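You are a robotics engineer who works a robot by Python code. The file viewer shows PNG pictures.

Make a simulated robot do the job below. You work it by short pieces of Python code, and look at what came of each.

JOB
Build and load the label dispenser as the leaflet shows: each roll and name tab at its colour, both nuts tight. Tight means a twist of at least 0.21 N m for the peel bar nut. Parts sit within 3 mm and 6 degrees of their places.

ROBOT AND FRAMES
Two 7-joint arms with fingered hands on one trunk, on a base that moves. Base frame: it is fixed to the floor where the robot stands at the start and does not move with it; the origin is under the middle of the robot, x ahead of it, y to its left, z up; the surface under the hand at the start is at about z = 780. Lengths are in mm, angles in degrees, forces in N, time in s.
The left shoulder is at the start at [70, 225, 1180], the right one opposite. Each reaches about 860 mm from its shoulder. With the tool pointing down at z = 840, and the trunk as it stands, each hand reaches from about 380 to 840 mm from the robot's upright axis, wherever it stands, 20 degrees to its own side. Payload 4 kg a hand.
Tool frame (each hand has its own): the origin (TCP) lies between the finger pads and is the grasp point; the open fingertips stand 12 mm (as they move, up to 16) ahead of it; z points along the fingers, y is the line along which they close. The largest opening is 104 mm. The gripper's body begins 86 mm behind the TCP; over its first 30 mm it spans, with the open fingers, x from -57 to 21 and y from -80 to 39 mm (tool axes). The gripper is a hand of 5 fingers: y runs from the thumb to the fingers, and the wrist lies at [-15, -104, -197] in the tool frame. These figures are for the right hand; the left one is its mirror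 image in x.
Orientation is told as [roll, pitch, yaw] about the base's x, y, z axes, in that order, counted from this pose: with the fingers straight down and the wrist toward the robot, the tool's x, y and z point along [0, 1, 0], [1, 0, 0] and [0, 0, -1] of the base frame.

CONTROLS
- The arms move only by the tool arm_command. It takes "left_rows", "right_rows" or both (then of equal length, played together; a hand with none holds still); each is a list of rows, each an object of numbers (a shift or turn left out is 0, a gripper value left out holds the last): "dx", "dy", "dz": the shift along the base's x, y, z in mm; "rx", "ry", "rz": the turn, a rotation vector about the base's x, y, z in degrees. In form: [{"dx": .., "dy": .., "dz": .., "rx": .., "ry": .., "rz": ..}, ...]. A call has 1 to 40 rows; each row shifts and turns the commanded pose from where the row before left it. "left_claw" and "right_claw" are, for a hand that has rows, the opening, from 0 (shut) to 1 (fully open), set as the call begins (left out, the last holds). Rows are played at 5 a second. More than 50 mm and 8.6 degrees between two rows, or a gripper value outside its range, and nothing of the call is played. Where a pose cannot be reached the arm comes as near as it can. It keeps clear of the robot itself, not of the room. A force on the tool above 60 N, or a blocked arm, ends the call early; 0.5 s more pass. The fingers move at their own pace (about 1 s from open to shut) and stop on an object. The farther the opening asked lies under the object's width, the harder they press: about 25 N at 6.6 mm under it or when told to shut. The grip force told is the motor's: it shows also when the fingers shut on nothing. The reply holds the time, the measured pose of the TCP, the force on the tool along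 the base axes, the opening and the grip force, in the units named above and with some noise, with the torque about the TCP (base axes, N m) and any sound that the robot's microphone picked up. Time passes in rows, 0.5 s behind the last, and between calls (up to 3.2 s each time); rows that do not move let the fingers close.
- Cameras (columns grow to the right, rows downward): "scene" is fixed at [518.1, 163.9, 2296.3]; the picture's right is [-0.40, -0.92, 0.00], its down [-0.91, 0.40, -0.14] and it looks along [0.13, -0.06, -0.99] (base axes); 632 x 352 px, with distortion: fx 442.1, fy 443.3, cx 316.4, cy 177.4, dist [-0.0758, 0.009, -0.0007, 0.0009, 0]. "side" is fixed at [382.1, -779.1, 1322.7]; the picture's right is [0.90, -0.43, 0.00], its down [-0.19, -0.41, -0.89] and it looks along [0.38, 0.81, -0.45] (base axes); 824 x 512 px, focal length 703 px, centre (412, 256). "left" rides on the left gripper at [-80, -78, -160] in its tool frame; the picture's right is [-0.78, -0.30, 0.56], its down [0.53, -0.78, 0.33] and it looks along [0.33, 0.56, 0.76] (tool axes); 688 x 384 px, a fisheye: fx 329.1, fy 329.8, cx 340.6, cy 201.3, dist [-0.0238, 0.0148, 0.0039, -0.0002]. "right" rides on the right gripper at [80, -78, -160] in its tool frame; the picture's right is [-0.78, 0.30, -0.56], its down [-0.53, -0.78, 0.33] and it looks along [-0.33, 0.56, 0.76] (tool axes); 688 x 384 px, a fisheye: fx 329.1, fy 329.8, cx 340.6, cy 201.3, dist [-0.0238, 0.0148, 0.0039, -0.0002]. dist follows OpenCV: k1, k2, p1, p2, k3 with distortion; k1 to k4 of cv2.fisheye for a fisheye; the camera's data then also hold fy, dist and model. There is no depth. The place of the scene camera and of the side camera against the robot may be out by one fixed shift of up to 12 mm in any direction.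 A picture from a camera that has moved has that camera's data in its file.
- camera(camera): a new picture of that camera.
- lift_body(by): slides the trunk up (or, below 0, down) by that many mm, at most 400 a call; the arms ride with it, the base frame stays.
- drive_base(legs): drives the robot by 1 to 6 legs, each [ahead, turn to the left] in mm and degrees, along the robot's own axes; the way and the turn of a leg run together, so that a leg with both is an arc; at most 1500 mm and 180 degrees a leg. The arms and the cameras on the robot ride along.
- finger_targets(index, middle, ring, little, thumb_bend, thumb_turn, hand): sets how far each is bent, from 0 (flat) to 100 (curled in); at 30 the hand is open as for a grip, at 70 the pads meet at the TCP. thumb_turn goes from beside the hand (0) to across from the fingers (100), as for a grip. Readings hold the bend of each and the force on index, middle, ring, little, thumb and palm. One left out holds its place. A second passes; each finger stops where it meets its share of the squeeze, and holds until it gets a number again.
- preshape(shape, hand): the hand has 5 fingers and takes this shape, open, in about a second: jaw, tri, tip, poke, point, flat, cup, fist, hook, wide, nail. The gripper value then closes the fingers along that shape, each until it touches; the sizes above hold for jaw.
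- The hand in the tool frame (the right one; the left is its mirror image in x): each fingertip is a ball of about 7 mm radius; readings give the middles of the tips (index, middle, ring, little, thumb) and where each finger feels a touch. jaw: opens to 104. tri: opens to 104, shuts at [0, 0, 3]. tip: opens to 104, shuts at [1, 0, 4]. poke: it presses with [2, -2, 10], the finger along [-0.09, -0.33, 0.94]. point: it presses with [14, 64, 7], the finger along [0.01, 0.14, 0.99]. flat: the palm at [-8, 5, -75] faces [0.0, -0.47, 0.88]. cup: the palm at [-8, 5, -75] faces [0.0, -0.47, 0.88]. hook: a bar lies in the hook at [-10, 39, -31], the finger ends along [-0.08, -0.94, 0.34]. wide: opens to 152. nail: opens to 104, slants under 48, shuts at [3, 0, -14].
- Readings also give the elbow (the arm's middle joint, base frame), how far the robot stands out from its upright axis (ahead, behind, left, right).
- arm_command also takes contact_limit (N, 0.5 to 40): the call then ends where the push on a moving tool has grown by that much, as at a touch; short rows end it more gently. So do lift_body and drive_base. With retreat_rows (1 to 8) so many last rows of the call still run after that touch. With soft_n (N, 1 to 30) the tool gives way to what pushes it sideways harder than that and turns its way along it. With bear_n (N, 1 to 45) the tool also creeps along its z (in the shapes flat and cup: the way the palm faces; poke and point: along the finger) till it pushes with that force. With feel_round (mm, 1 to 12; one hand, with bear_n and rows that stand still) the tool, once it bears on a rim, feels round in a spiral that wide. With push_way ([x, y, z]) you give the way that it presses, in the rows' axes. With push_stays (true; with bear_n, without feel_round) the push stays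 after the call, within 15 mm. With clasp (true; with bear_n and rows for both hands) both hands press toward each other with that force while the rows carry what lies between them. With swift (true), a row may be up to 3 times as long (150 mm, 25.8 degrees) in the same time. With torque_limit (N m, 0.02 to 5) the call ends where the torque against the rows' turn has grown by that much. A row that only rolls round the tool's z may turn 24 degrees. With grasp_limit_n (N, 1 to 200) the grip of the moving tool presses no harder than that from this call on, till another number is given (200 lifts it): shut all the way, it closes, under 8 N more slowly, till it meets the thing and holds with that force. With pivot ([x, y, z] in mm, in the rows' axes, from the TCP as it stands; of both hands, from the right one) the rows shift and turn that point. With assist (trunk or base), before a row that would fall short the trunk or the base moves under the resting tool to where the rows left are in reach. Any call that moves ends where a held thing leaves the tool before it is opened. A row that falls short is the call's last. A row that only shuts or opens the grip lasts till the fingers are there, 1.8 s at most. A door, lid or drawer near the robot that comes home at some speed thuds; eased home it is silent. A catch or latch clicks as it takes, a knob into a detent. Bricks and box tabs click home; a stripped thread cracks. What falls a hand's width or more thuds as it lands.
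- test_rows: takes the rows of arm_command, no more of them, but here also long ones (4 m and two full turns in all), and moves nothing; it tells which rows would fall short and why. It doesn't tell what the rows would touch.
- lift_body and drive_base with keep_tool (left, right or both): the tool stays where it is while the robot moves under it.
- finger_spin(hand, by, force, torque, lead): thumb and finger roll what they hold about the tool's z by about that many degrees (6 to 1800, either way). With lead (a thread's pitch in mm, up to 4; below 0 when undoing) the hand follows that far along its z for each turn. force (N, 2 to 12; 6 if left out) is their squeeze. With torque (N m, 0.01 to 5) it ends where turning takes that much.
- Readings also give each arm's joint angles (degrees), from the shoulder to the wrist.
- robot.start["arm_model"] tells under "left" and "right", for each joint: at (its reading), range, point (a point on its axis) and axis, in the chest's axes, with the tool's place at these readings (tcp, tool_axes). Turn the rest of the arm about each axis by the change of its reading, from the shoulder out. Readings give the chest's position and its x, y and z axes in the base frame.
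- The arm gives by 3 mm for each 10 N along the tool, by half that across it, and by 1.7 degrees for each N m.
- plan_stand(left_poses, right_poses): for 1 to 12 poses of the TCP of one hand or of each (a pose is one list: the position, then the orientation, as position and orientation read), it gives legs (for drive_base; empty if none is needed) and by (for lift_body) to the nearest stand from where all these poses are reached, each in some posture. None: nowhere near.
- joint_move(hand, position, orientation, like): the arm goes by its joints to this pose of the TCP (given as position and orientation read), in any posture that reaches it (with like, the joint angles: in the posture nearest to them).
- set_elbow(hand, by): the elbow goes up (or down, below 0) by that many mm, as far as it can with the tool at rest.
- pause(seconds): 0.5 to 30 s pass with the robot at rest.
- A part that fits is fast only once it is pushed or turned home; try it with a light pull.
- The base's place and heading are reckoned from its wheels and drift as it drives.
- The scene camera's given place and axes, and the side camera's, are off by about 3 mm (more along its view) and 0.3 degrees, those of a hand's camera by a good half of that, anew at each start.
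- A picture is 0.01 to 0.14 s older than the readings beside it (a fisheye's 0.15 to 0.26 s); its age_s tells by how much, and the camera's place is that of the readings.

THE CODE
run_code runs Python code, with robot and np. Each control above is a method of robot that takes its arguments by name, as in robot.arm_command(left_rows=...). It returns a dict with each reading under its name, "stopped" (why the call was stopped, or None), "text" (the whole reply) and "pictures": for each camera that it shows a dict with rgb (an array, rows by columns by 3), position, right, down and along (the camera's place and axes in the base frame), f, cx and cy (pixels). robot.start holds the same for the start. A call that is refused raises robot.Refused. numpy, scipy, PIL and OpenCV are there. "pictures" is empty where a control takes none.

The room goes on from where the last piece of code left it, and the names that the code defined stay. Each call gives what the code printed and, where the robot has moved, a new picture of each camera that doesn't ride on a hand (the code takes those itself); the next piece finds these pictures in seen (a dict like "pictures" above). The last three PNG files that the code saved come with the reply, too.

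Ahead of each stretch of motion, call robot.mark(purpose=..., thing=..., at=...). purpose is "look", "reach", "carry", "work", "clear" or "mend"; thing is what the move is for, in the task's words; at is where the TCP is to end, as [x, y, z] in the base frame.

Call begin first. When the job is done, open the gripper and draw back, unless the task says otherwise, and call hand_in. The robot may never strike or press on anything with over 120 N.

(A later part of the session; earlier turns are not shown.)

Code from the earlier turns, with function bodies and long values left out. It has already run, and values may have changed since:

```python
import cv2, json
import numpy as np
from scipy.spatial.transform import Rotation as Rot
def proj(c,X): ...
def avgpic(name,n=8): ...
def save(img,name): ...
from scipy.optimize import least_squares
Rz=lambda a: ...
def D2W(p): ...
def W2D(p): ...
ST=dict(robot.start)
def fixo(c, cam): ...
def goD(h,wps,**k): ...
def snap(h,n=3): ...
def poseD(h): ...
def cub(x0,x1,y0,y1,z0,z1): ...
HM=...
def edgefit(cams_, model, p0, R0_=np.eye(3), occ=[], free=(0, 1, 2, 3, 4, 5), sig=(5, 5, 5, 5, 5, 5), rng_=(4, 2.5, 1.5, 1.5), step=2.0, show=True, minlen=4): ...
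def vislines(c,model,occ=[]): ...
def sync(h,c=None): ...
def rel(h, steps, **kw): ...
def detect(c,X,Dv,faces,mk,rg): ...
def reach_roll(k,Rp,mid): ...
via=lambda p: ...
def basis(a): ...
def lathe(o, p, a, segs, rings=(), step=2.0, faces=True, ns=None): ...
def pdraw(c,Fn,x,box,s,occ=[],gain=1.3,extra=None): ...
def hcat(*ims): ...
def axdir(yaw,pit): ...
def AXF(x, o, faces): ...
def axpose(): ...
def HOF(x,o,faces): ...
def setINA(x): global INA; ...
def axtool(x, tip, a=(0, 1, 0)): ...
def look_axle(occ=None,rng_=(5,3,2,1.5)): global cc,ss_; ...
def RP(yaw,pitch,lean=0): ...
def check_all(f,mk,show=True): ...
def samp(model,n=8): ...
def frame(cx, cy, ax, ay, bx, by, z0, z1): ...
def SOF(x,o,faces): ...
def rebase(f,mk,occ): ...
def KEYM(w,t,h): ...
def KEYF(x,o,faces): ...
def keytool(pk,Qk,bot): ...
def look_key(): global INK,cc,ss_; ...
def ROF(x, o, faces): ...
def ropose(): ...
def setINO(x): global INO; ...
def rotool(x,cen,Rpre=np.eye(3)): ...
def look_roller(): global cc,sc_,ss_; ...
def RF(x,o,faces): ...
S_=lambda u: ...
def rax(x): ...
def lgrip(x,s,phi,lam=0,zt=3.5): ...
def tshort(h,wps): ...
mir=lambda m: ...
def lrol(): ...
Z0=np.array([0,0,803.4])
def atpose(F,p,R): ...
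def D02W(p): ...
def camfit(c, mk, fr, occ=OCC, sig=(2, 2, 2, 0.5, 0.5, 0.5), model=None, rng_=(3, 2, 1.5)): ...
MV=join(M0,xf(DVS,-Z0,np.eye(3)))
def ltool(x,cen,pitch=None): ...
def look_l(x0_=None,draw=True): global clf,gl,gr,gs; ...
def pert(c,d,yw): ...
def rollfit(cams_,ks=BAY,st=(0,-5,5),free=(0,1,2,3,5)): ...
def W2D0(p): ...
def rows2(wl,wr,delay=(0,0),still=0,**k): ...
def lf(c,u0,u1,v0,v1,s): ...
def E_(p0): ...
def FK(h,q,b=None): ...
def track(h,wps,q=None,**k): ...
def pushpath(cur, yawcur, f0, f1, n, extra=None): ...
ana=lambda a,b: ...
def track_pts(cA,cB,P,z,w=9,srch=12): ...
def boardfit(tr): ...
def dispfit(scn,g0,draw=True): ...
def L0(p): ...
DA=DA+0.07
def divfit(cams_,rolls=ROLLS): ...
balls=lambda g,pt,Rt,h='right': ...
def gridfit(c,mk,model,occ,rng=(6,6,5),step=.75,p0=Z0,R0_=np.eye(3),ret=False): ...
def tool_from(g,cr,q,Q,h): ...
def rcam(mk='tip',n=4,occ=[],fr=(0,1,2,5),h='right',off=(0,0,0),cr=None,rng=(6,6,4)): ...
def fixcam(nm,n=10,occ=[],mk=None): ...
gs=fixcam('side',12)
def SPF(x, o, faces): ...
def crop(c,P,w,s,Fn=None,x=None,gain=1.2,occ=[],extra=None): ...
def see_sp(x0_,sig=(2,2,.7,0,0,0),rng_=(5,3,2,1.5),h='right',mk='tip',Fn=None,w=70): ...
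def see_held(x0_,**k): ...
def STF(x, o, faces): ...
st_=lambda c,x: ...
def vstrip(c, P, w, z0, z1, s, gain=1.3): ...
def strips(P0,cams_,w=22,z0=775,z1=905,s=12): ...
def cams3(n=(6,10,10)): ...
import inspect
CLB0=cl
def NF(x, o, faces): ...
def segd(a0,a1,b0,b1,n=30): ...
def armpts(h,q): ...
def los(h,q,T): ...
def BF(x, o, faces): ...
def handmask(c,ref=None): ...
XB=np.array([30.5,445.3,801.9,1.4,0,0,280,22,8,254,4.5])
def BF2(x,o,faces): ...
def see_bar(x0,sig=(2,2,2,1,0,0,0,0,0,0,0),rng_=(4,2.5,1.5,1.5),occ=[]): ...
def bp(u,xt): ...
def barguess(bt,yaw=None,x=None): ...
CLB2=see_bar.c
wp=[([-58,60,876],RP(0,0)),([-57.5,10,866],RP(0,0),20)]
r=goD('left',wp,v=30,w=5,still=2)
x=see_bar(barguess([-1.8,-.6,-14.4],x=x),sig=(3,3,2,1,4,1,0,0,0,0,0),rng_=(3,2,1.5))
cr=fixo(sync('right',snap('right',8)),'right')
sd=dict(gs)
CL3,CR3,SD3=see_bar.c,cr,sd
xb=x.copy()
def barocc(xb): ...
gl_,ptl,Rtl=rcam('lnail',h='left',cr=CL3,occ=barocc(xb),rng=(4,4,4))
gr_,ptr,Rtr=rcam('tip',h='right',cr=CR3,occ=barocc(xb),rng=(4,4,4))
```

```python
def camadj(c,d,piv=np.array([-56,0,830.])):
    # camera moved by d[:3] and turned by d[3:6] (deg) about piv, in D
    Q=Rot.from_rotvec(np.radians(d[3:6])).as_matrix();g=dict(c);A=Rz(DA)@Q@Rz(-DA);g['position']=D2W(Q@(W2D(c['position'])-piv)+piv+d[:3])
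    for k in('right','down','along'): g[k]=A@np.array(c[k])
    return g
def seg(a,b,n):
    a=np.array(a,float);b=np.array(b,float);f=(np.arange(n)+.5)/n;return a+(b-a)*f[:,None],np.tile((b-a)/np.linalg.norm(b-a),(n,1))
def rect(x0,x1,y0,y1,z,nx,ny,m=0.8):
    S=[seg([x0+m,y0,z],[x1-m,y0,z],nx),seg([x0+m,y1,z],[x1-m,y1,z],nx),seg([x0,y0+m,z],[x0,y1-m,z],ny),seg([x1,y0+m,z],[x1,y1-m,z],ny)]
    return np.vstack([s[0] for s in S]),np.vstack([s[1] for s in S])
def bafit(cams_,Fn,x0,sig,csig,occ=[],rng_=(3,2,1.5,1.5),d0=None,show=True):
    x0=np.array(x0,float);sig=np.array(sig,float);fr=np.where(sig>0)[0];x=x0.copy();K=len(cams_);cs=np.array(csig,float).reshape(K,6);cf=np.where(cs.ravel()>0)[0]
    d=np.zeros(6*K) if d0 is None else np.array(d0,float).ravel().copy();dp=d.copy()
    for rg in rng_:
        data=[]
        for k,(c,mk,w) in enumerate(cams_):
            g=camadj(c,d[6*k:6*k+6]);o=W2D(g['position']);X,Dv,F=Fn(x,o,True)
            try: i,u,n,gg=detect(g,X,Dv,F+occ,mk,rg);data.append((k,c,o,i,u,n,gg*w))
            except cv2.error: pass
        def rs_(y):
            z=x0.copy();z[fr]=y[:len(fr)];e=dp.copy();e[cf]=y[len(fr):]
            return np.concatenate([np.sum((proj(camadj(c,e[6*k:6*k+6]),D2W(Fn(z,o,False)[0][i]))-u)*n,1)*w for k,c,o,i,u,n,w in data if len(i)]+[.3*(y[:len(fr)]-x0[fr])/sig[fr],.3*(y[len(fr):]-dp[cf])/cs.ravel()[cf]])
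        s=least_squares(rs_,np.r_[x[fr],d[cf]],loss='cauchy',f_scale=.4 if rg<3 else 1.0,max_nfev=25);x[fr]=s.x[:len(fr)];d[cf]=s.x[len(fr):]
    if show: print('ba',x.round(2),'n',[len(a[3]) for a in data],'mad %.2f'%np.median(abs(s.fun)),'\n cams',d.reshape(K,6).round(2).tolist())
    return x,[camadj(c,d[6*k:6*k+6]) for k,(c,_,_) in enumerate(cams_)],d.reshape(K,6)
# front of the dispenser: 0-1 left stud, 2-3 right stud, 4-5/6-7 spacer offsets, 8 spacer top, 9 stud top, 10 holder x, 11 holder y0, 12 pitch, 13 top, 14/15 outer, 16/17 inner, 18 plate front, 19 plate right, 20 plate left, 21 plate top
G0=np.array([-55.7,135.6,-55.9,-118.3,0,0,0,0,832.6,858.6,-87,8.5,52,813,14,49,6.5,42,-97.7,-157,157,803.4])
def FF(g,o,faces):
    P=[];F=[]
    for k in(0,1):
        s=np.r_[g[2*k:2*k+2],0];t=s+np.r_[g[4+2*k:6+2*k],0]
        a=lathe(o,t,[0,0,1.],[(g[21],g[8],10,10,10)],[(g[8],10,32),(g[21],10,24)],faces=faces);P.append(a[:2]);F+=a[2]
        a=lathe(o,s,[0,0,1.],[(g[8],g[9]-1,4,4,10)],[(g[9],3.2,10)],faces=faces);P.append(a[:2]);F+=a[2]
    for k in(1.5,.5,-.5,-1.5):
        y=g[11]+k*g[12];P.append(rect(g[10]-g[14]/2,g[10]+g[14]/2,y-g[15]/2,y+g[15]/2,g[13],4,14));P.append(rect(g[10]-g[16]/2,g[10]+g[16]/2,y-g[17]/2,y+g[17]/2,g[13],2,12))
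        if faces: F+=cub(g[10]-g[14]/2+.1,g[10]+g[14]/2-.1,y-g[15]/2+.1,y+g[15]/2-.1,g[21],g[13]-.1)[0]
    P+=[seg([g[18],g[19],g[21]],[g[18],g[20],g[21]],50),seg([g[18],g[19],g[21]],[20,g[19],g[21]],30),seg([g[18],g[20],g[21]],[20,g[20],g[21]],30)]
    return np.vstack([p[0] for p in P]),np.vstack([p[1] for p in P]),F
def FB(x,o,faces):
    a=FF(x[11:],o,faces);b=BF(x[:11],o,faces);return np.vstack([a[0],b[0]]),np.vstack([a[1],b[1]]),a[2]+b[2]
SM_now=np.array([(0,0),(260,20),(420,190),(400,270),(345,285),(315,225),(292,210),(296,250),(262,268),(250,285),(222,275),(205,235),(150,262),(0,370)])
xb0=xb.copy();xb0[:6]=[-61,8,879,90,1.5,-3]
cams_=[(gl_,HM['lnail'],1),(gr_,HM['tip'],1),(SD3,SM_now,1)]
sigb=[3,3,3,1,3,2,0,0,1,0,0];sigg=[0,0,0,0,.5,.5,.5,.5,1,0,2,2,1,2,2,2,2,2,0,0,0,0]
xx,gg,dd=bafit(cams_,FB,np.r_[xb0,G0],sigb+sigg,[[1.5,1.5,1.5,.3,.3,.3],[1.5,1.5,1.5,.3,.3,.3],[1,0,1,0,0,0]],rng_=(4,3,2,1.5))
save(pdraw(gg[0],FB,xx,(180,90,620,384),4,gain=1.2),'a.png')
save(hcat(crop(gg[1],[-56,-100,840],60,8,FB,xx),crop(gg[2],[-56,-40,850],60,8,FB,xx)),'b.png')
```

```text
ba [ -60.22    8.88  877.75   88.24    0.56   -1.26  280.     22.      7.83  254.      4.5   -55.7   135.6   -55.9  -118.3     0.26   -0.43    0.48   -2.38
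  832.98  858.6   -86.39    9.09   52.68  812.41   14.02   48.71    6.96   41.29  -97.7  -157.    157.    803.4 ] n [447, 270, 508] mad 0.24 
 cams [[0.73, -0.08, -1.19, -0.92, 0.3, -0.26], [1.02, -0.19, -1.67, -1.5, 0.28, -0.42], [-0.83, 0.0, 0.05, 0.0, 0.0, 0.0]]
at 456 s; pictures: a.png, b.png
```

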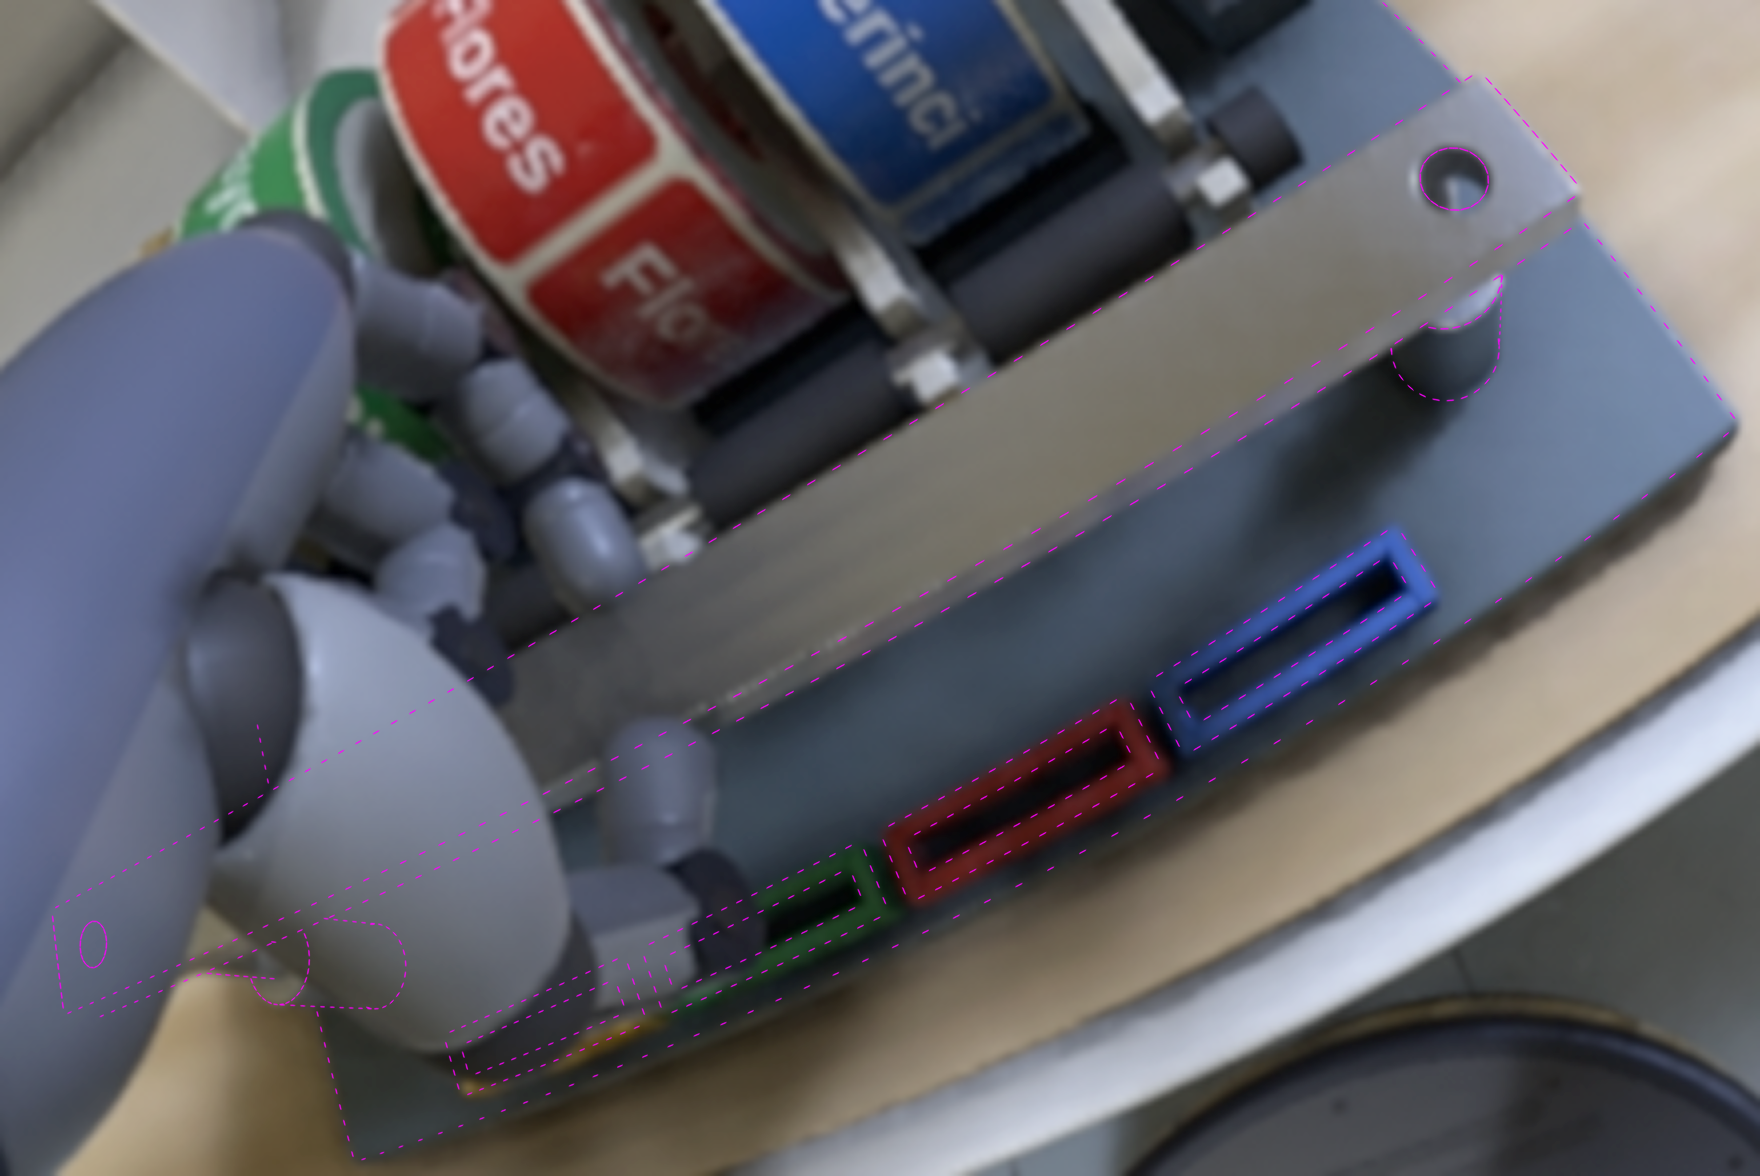

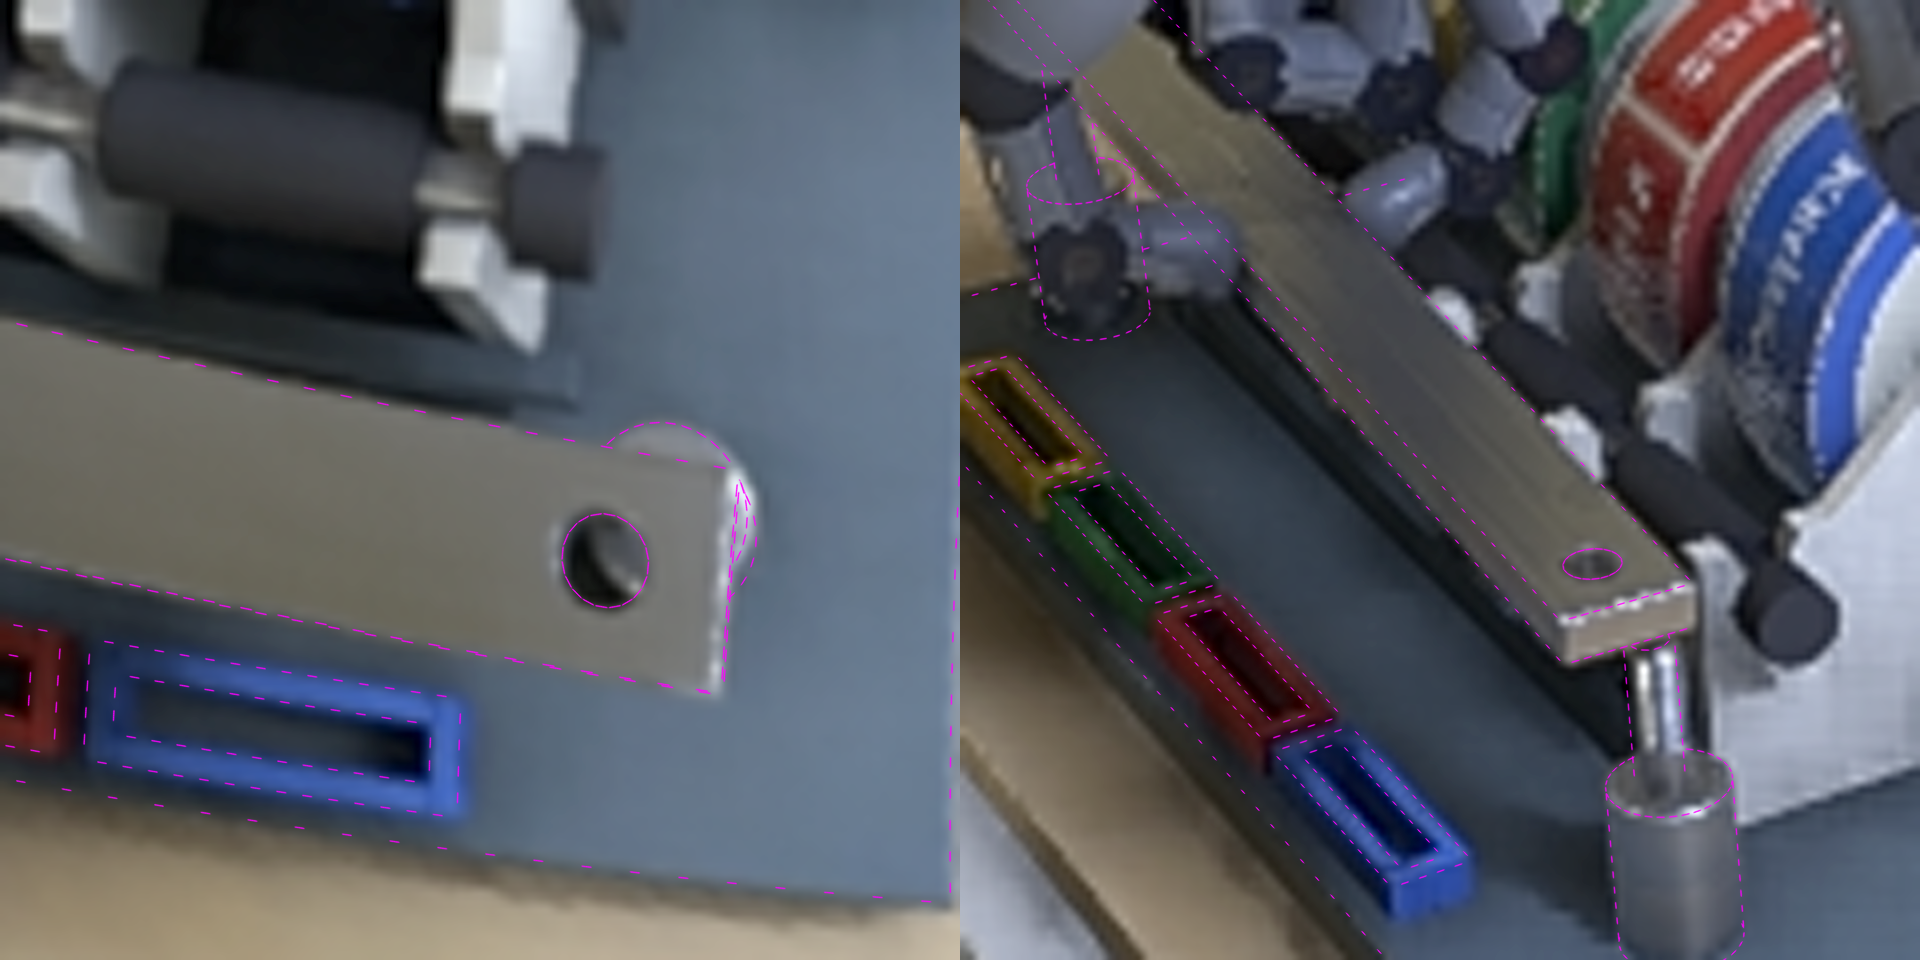

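```python
def FB2(x,o,faces):
    # as FB, but the hole spacing equals the studs' spacing; the bar is there only for the present pictures
    y=x.copy();y[9]=np.hypot(*(y[11:13]-y[13:15]));y[6]=y[9]+x[6]-254
    if not any(np.linalg.norm(o-q)<15 for q in NOW): y[2]+=1000
    return FB(y,o,faces)
NOW=[W2D(c['position']) for c in (CL3,CR3,SD3)]
MB2=np.array([(0,0),(260,0),(260,170),(545,95),(575,130),(575,145),(360,275),(380,340),(300,384),(0,384)])
cams_=[(CL3,HM['lnail'],1),(CR3,HM['tip'],1),(SD3,SM_now,1),(CLB2,MB2,1),(CLB0,HM['lbar'],.7)]
def dof(c,g):
    Q=Rz(-DA)@np.array([g[k] for k in('right','down','along')]).T@np.array([c[k] for k in('right','down','along')])@Rz(DA);piv=np.array([-56,0,830.])
    return np.r_[W2D(g['position'])-(Q@(W2D(c['position'])-piv)+piv),np.degrees(Rot.from_matrix(Q).as_rotvec())]
print(dof(CL3,gg[0]),dof(CR3,gg[1]))
x1=xx.copy();x1[11+3]=-120.3;x1[11+4:11+8]=0;x1[11+1]=136.5
c1=[(camadj(CL3,np.r_[dof(CL3,gg[0])[:3],0,0,0]),HM['lnail'],1),(camadj(CR3,np.r_[dof(CR3,gg[1])[:3],0,0,0]),HM['tip'],1),(SD3,SM_now,1),(camadj(CLB2,np.r_[0,2,-3,0,0,0]),MB2,1),(camadj(CLB0,np.r_[1.5,2,-3.3,0,0,0]),HM['lbar'],.7)]
sigb=[3,3,3,1,3,2,1,1,1,0,0];sigg=[1,2,1,2,.3,.3,.3,.3,1,1,2,2,1,2,2,2,2,2,0,2,0,0]
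cs=[[3,3,3,.2,.2,.3],[3,3,3,.2,.2,.3],[2,0,2,0,0,.1],[3,3,3,.2,.2,.3],[3,3,3,.2,.2,.3]]
x2,g2,d2=bafit(c1,FB2,x1,sigb+sigg,cs,rng_=(4,3,2,1.5,1.5))
save(hcat(crop(g2[3],[-56,136,830],50,9,FB2,x2),crop(g2[4],[-56,100,830],50,9,FB2,x2)),'a.png')
save(hcat(crop(g2[0],[-56,136,850],40,12,FB2,x2),crop(g2[0],[-56,-118,850],50,9,FB2,x2)),'b.png')
```

```text
[-3.68  0.16 -2.01 -0.92  0.3  -0.35] [-0.7  -0.42  1.52 -1.5   0.28 -0.19]
ba [ -60.01    8.83  877.84   88.1     0.93   -1.39  279.89   22.27    7.5   254.      4.5   -54.54  136.13  -55.56 -122.23    0.17   -0.37    0.2    -0.13
  832.23  858.66  -86.32    7.11   52.56  813.09   14.07   48.63    6.87   40.97  -97.7  -158.8   157.    803.4 ] n [440, 269, 501, 163, 430] mad 0.19 
 cams [[0.08, -1.9, 0.55, -0.51, 0.02, -0.36], [0.02, -1.96, 1.22, -1.13, 0.09, -0.25], [0.54, 0.0, -1.39, 0.0, 0.0, -0.39], [-2.13, -1.73, 1.36, 0.17, 0.79, -0.21], [-4.92, 0.83, 3.71, -0.01, -0.13, -0.28]]
at 456 s; pictures: a.png, b.png
```

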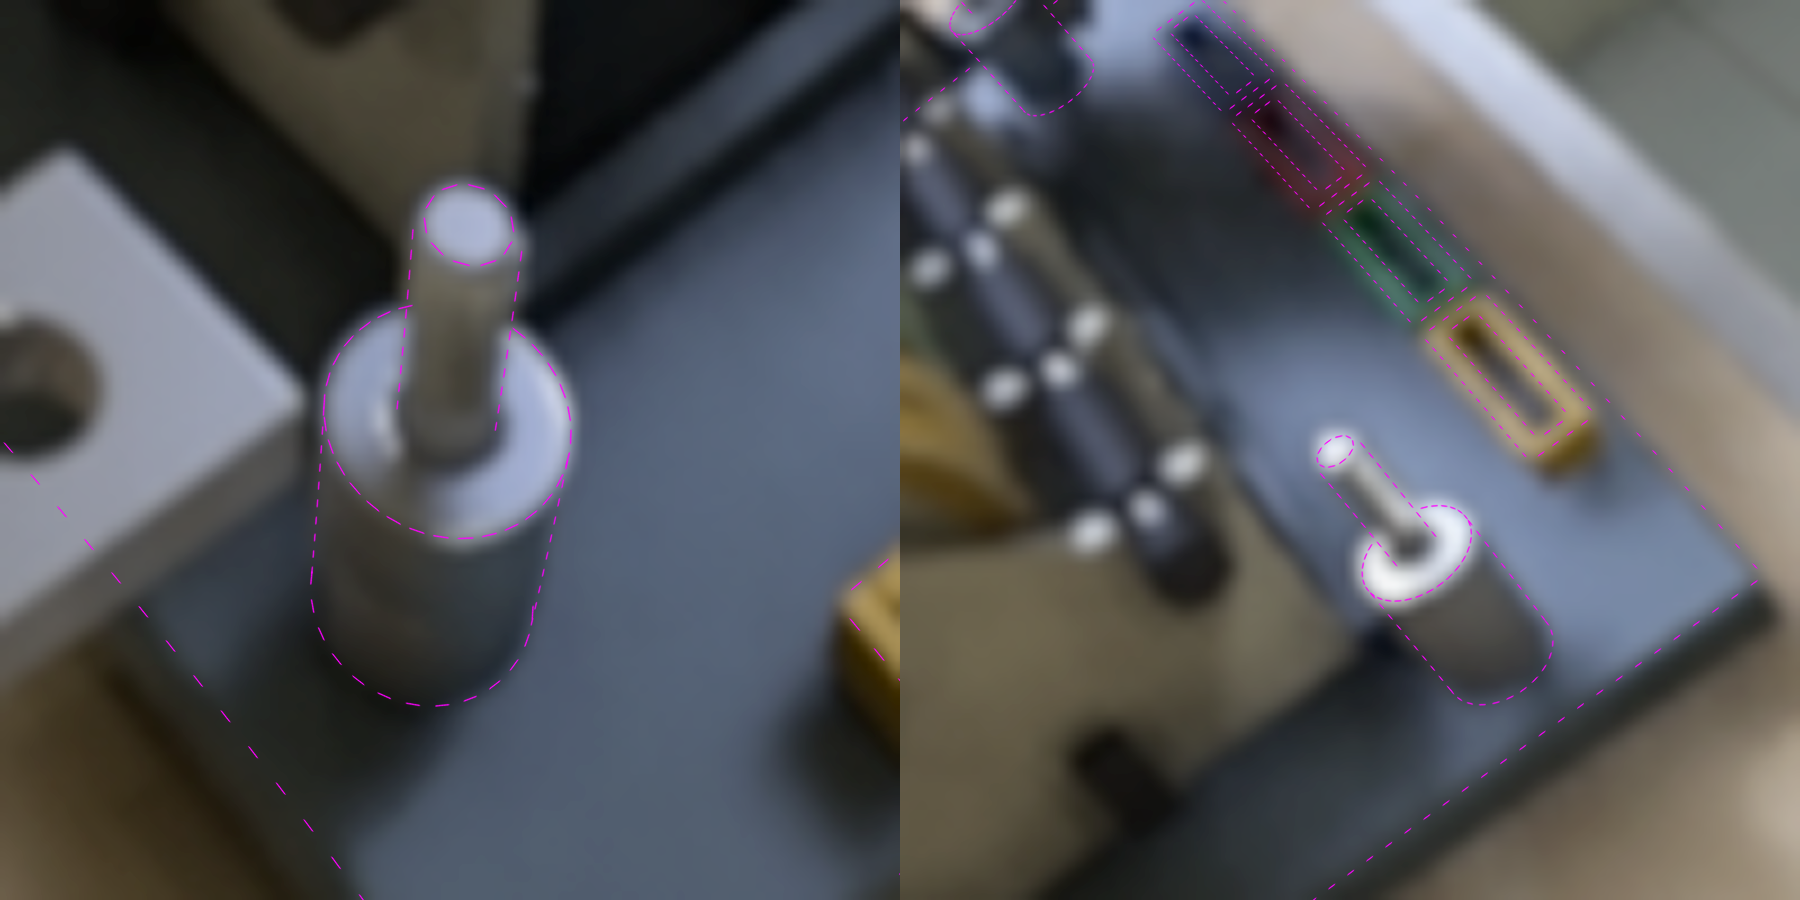

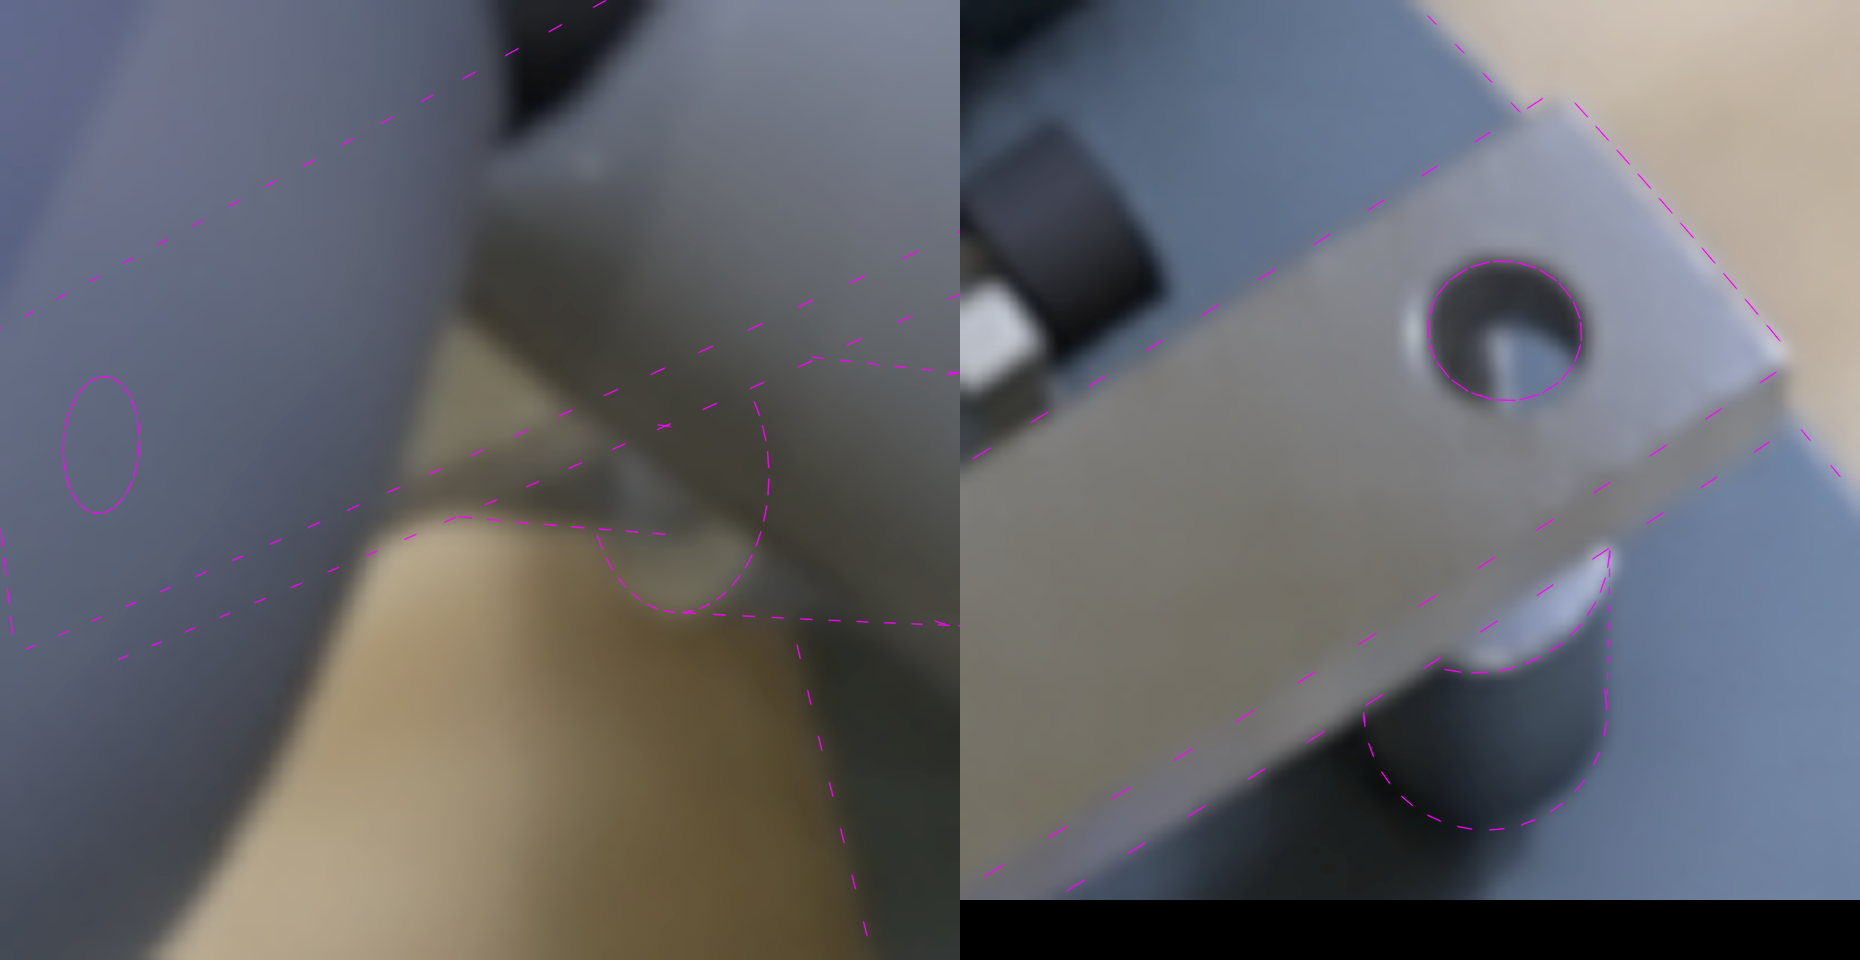

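```python
r=rel('left',[(1.5,-0.6,-1,0,0,.5),(2,-0.7,-2,0,0,.67),(1.5,-0.6,-2,0,0,.5),(0,0,0),(0,0,0)])
print(r.get('left_touch'),r.get('left_mean force'))
GF=x2[11:].copy();XBF=x2[:11].copy();XBF[9]=np.hypot(*(GF[0:2]-GF[2:4]));XBF[6]=XBF[9]+x2[6]-254
DC=[dof(CL3,g2[0]),dof(CR3,g2[1]),dof(SD3,g2[2])]
def holes(xb):
    Q=Rz(xb[3])@Rot.from_euler('xy',xb[4:6],degrees=True).as_matrix();return [xb[:3]+Q@[s*xb[9]/2,0,-xb[8]] for s in(1,-1)]
def barfit(xb,sb=(3,3,3,1,2,1),rng_=(4,3,2,1.5),ml='lnail'):
    cl=fixo(sync('left',snap('left',8)),'left');cr=fixo(sync('right',snap('right',8)),'right');sd=dict(gs);sd['rgb']=avgpic('side',10)['rgb']
    cs_=[(camadj(cl,DC[0]),HM[ml],1),(camadj(cr,DC[1]),HM['tip'],1),(camadj(sd,DC[2]),SM_now,1)]
    x,g,d=bafit(cs_,FB,np.r_[xb,GF],list(sb)+[0]*(5+len(GF)),[[3,3,3,.1,.1,.15],[3,3,3,.1,.1,.15],[.3,0,.3,0,0,0]],rng_=rng_,show=False)
    hl,hr=holes(x);print('bar',x[:6].round(2),'\n left hole - stud',(hl-np.r_[GF[0:2],GF[9]]).round(2),' right hole - stud',(hr-np.r_[GF[2:4],GF[9]]).round(2),'\n cams',d.round(1).tolist())
    a=hcat(crop(g[0],hl,35,9,FB,x),crop(g[0],hr,45,7,FB,x));b=hcat(crop(g[1],hr,35,9,FB,x),crop(g[2],hr,21,15,FB,x))
    a2=hcat(crop(g[0],hr,45,7),crop(g[1],hr,35,9));a2=a2[:630,:1260]
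    save(np.vstack([a[:630,:1260],b[:630,:1260],a2]),'a.png');barfit.g=g;return x[:11]
xb=XBF.copy();xb[:4]+=[5,-1.9,-5,1.67]
xb=barfit(xb)
```

```text
t 457.2 left D [-51.94   7.99 860.3 ] ori [0.   0.2  1.58] F [-1.16 -0.34 -0.5 ] M [-0.   -0.02  0.01] w 16.7 gf 8.9 ff [9.2, 0.0, 0.0, 0.0, 9.2, 0.0] 
   q [0.0, 6.3, -50.3, 105.9, -27.8, -82.1, 59.5] elb [256.4, 321.4, 1018.6] stopped None
[[-0.4, 9.2, -9.6], None, None, None, [-0.8, -11.6, -11.6]] [0.11, 0.02, -1.32]
bar [-53.98   5.59 872.61  89.49   0.03  -1.29] 
 left hole - stud [ 1.7  -1.22  9.36]  right hole - stud [ 0.42 -1.15  3.53] 
 cams [[0.5, 0.8, -0.3, 0.2, -0.3, 0.0], [0.2, -0.2, 0.1, 0.1, -0.0, -0.0], [-0.0, 0.0, 0.0, 0.0, 0.0, 0.0]]
at 457 s; pictures: scene, side, a.png
```

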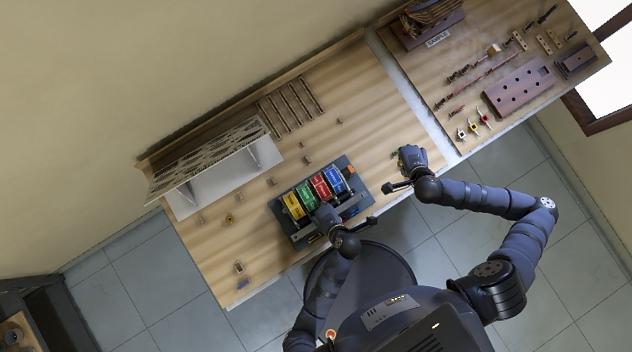

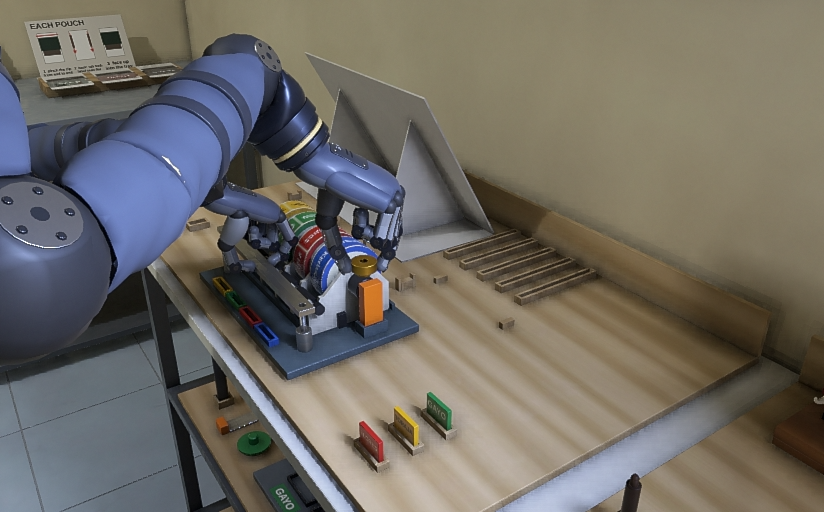

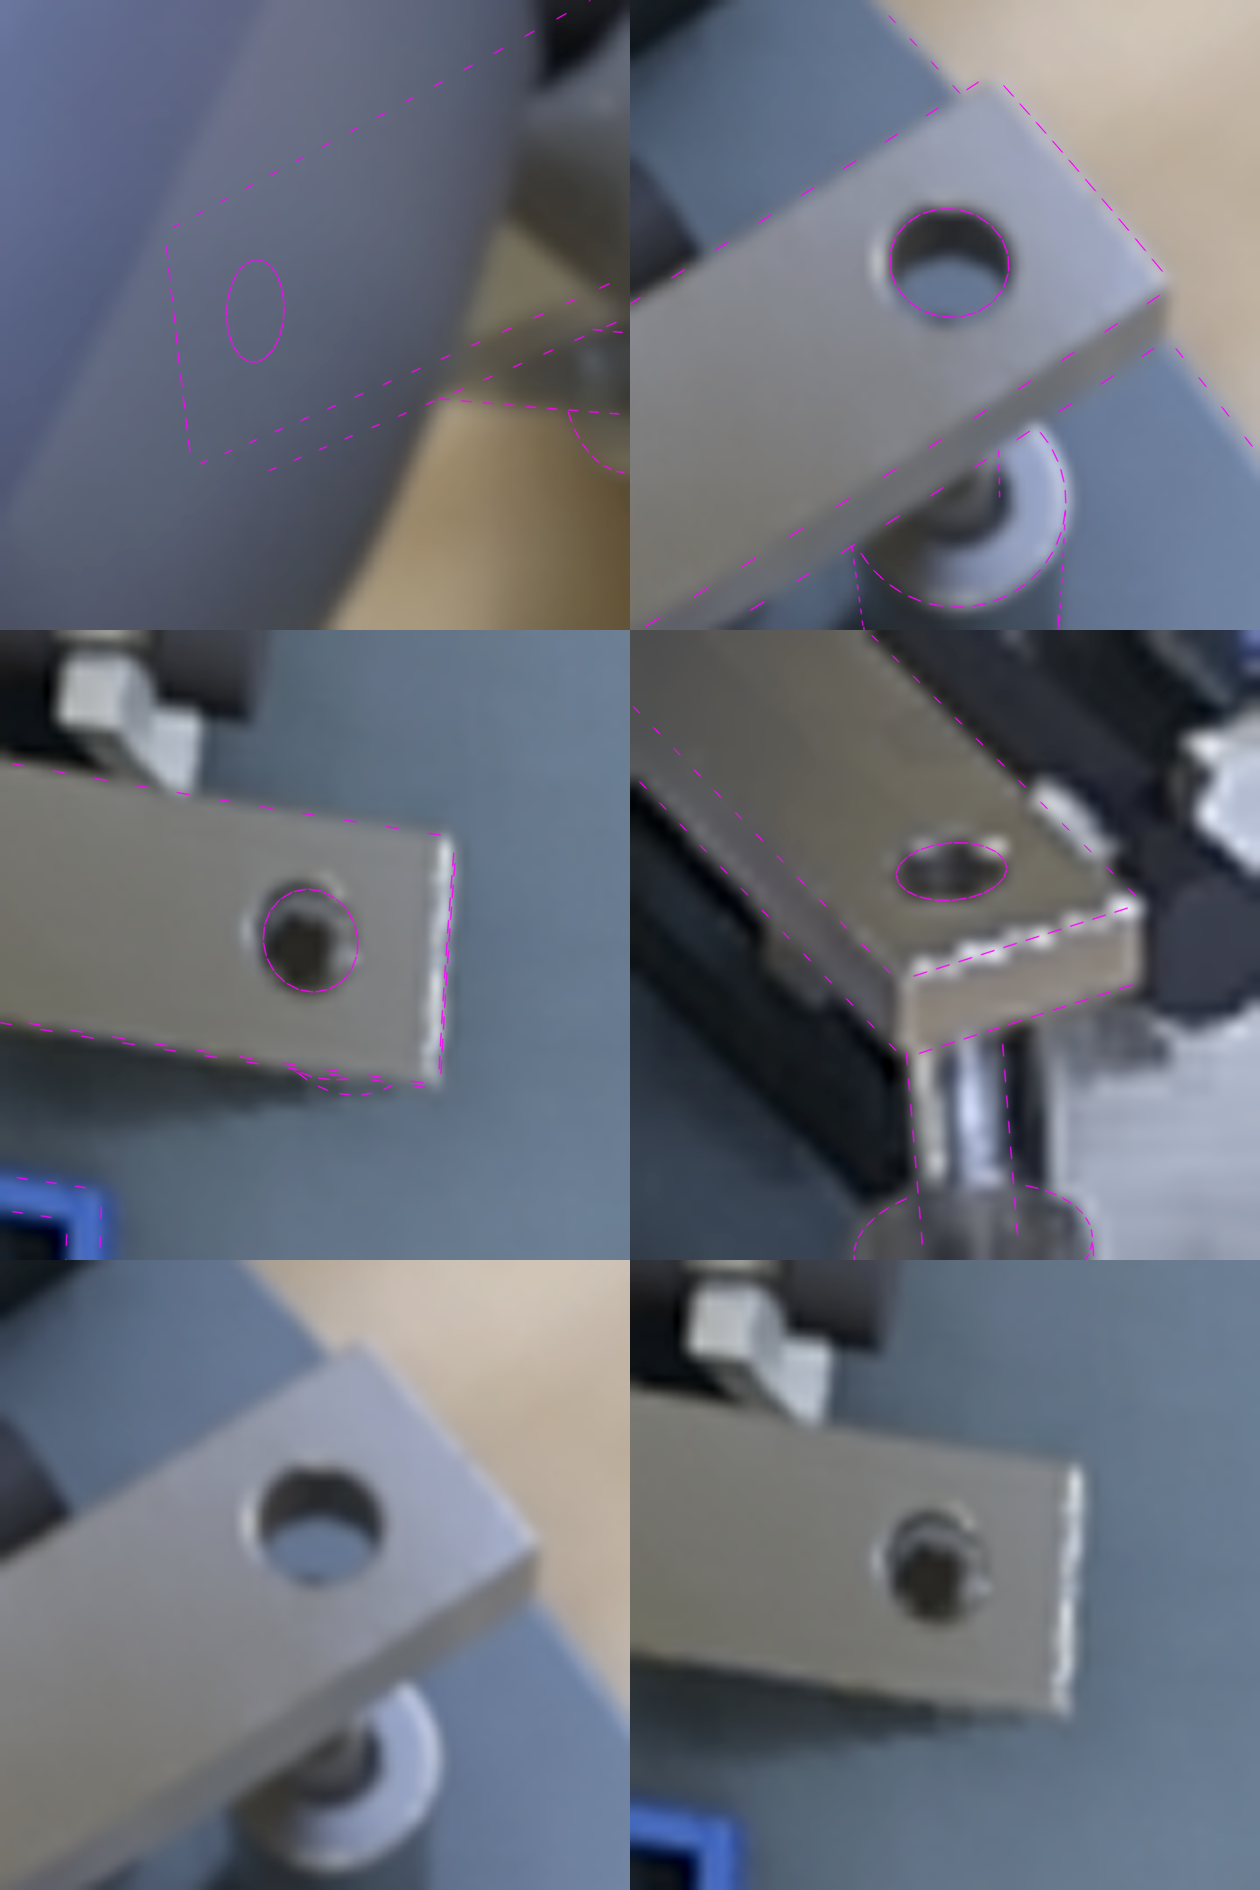

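```python
r=rel('left',[(-0.9,1.4,-1,0,0,.33),(0,0,-1),(0,0,0),(0,0,0)])
print(r.get('left_touch'),r.get('left_mean force'))
xb[:4]+=[-.9,1.4,-2,.33]
xb=barfit(xb,rng_=(3,2,1.5))
```

```text
t 458.1 left D [-51.63   9.46 859.2 ] ori [-0.1   0.    1.98] F [ 0.08 -0.11 -1.5 ] M [ 0.03 -0.03 -0.03] w 16.7 gf 9.8 ff [9.3, 0.1, 0.1, 0.0, 9.2, 0.0] 
   q [-0.3, 6.3, -50.2, 105.8, -28.1, -82.0, 60.0] elb [255.3, 323.5, 1019.2] stopped None
[[0.1, 10.8, -10.2], None, None, None, [-0.4, -12.1, -11.4]] [0.35, 0.05, -1.36]
bar [-54.75   7.46 870.47  89.92   0.52  -1.07] 
 left hole - stud [-0.1   0.63  6.72]  right hole - stud [0.56 0.67 1.91] 
 cams [[0.4, 0.5, 1.0, 0.3, -0.3, 0.1], [-0.1, -0.2, 0.2, 0.1, -0.0, -0.0], [-0.0, 0.0, 0.0, 0.0, 0.0, 0.0]]
at 458 s; pictures: scene, side, a.png
```

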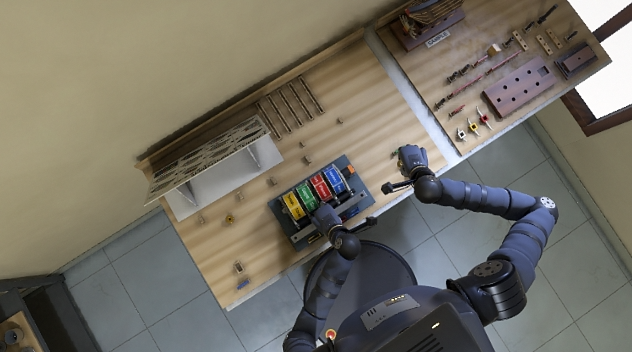

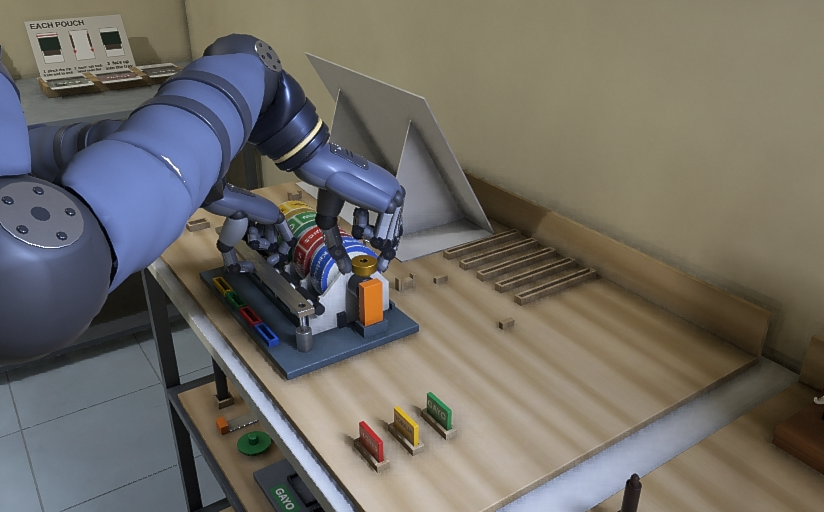

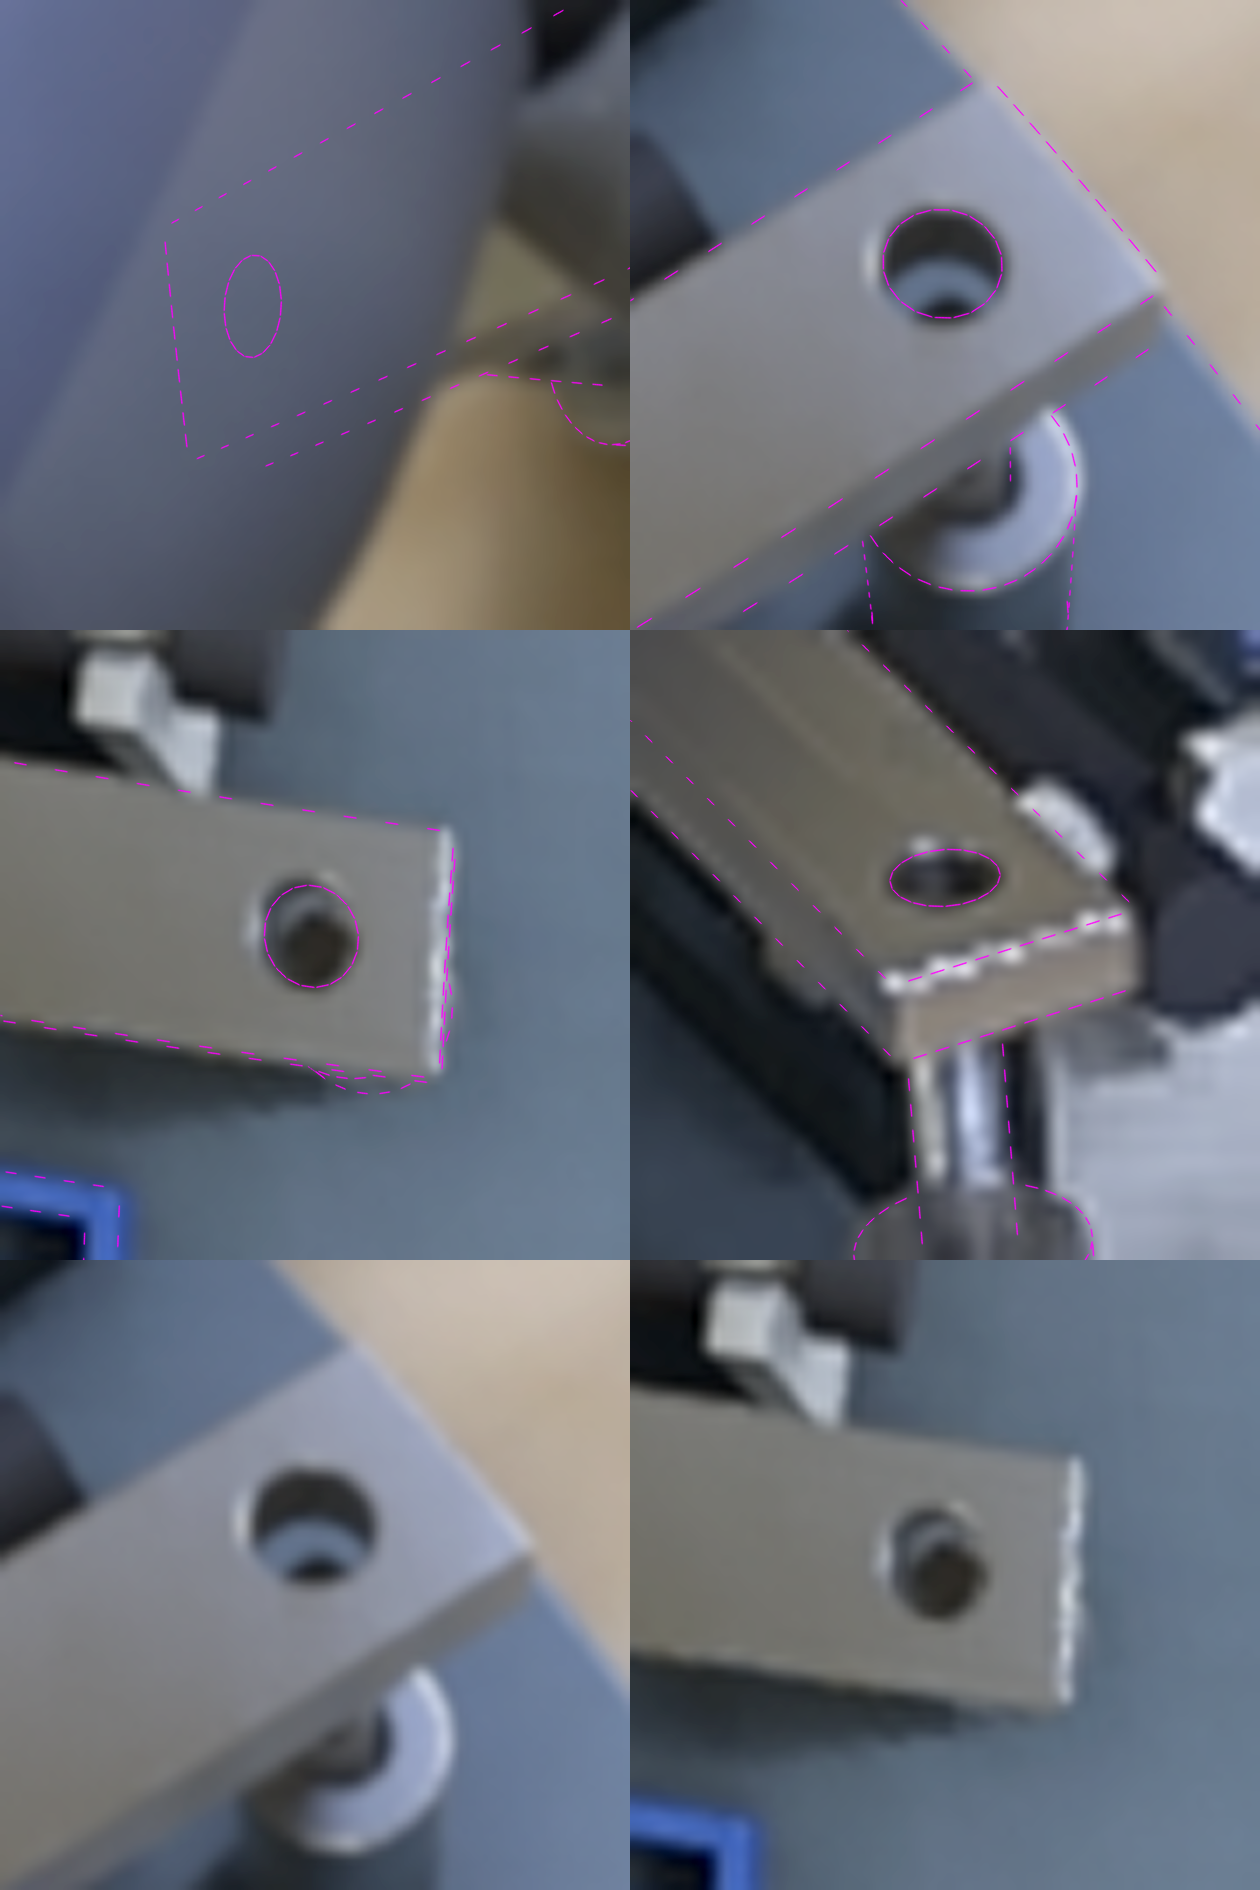

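```python
r=rel('left',[(-0.3,-0.3,-2),(0,0,-2),(0,0,-1.5),(0,0,0),(0,0,0)],contact_limit=3)
print(r.get('left_touch'),r.get('left_mean force'))
xb[:3]+=[-.3,-.3,-5.5]
xb=barfit(xb,rng_=(4,2,1.5))
```

```text
t 459.3 left D [-52.83  10.24 851.7 ] ori [-0.1   0.    1.88] F [-0.19 -1.29 -0.2 ] M [ 0.01  0.02 -0.05] w 16.5 gf 8.8 ff [8.3, 0.0, 0.0, 0.0, 8.7, 0.0] 
   q [-0.5, 6.4, -50.3, 104.8, -28.2, -81.0, 60.4] elb [252.3, 322.0, 1018.0] stopped None
[[-0.2, 10.4, -10.3], None, None, None, [-1.0, -12.1, -11.8]] [-0.32, -0.23, -0.87]
bar [-54.87   7.65 864.39  90.26  -0.35  -0.03] 
 left hole - stud [-0.89  0.71 -1.72]  right hole - stud [ 1.32  0.71 -1.83] 
 cams [[1.1, -0.8, 0.0, 0.2, -0.3, 0.1], [-0.1, -0.2, 0.1, 0.0, -0.0, 0.0], [0.0, 0.0, -0.0, 0.0, 0.0, 0.0]]
at 459 s; pictures: scene, side, a.png
```

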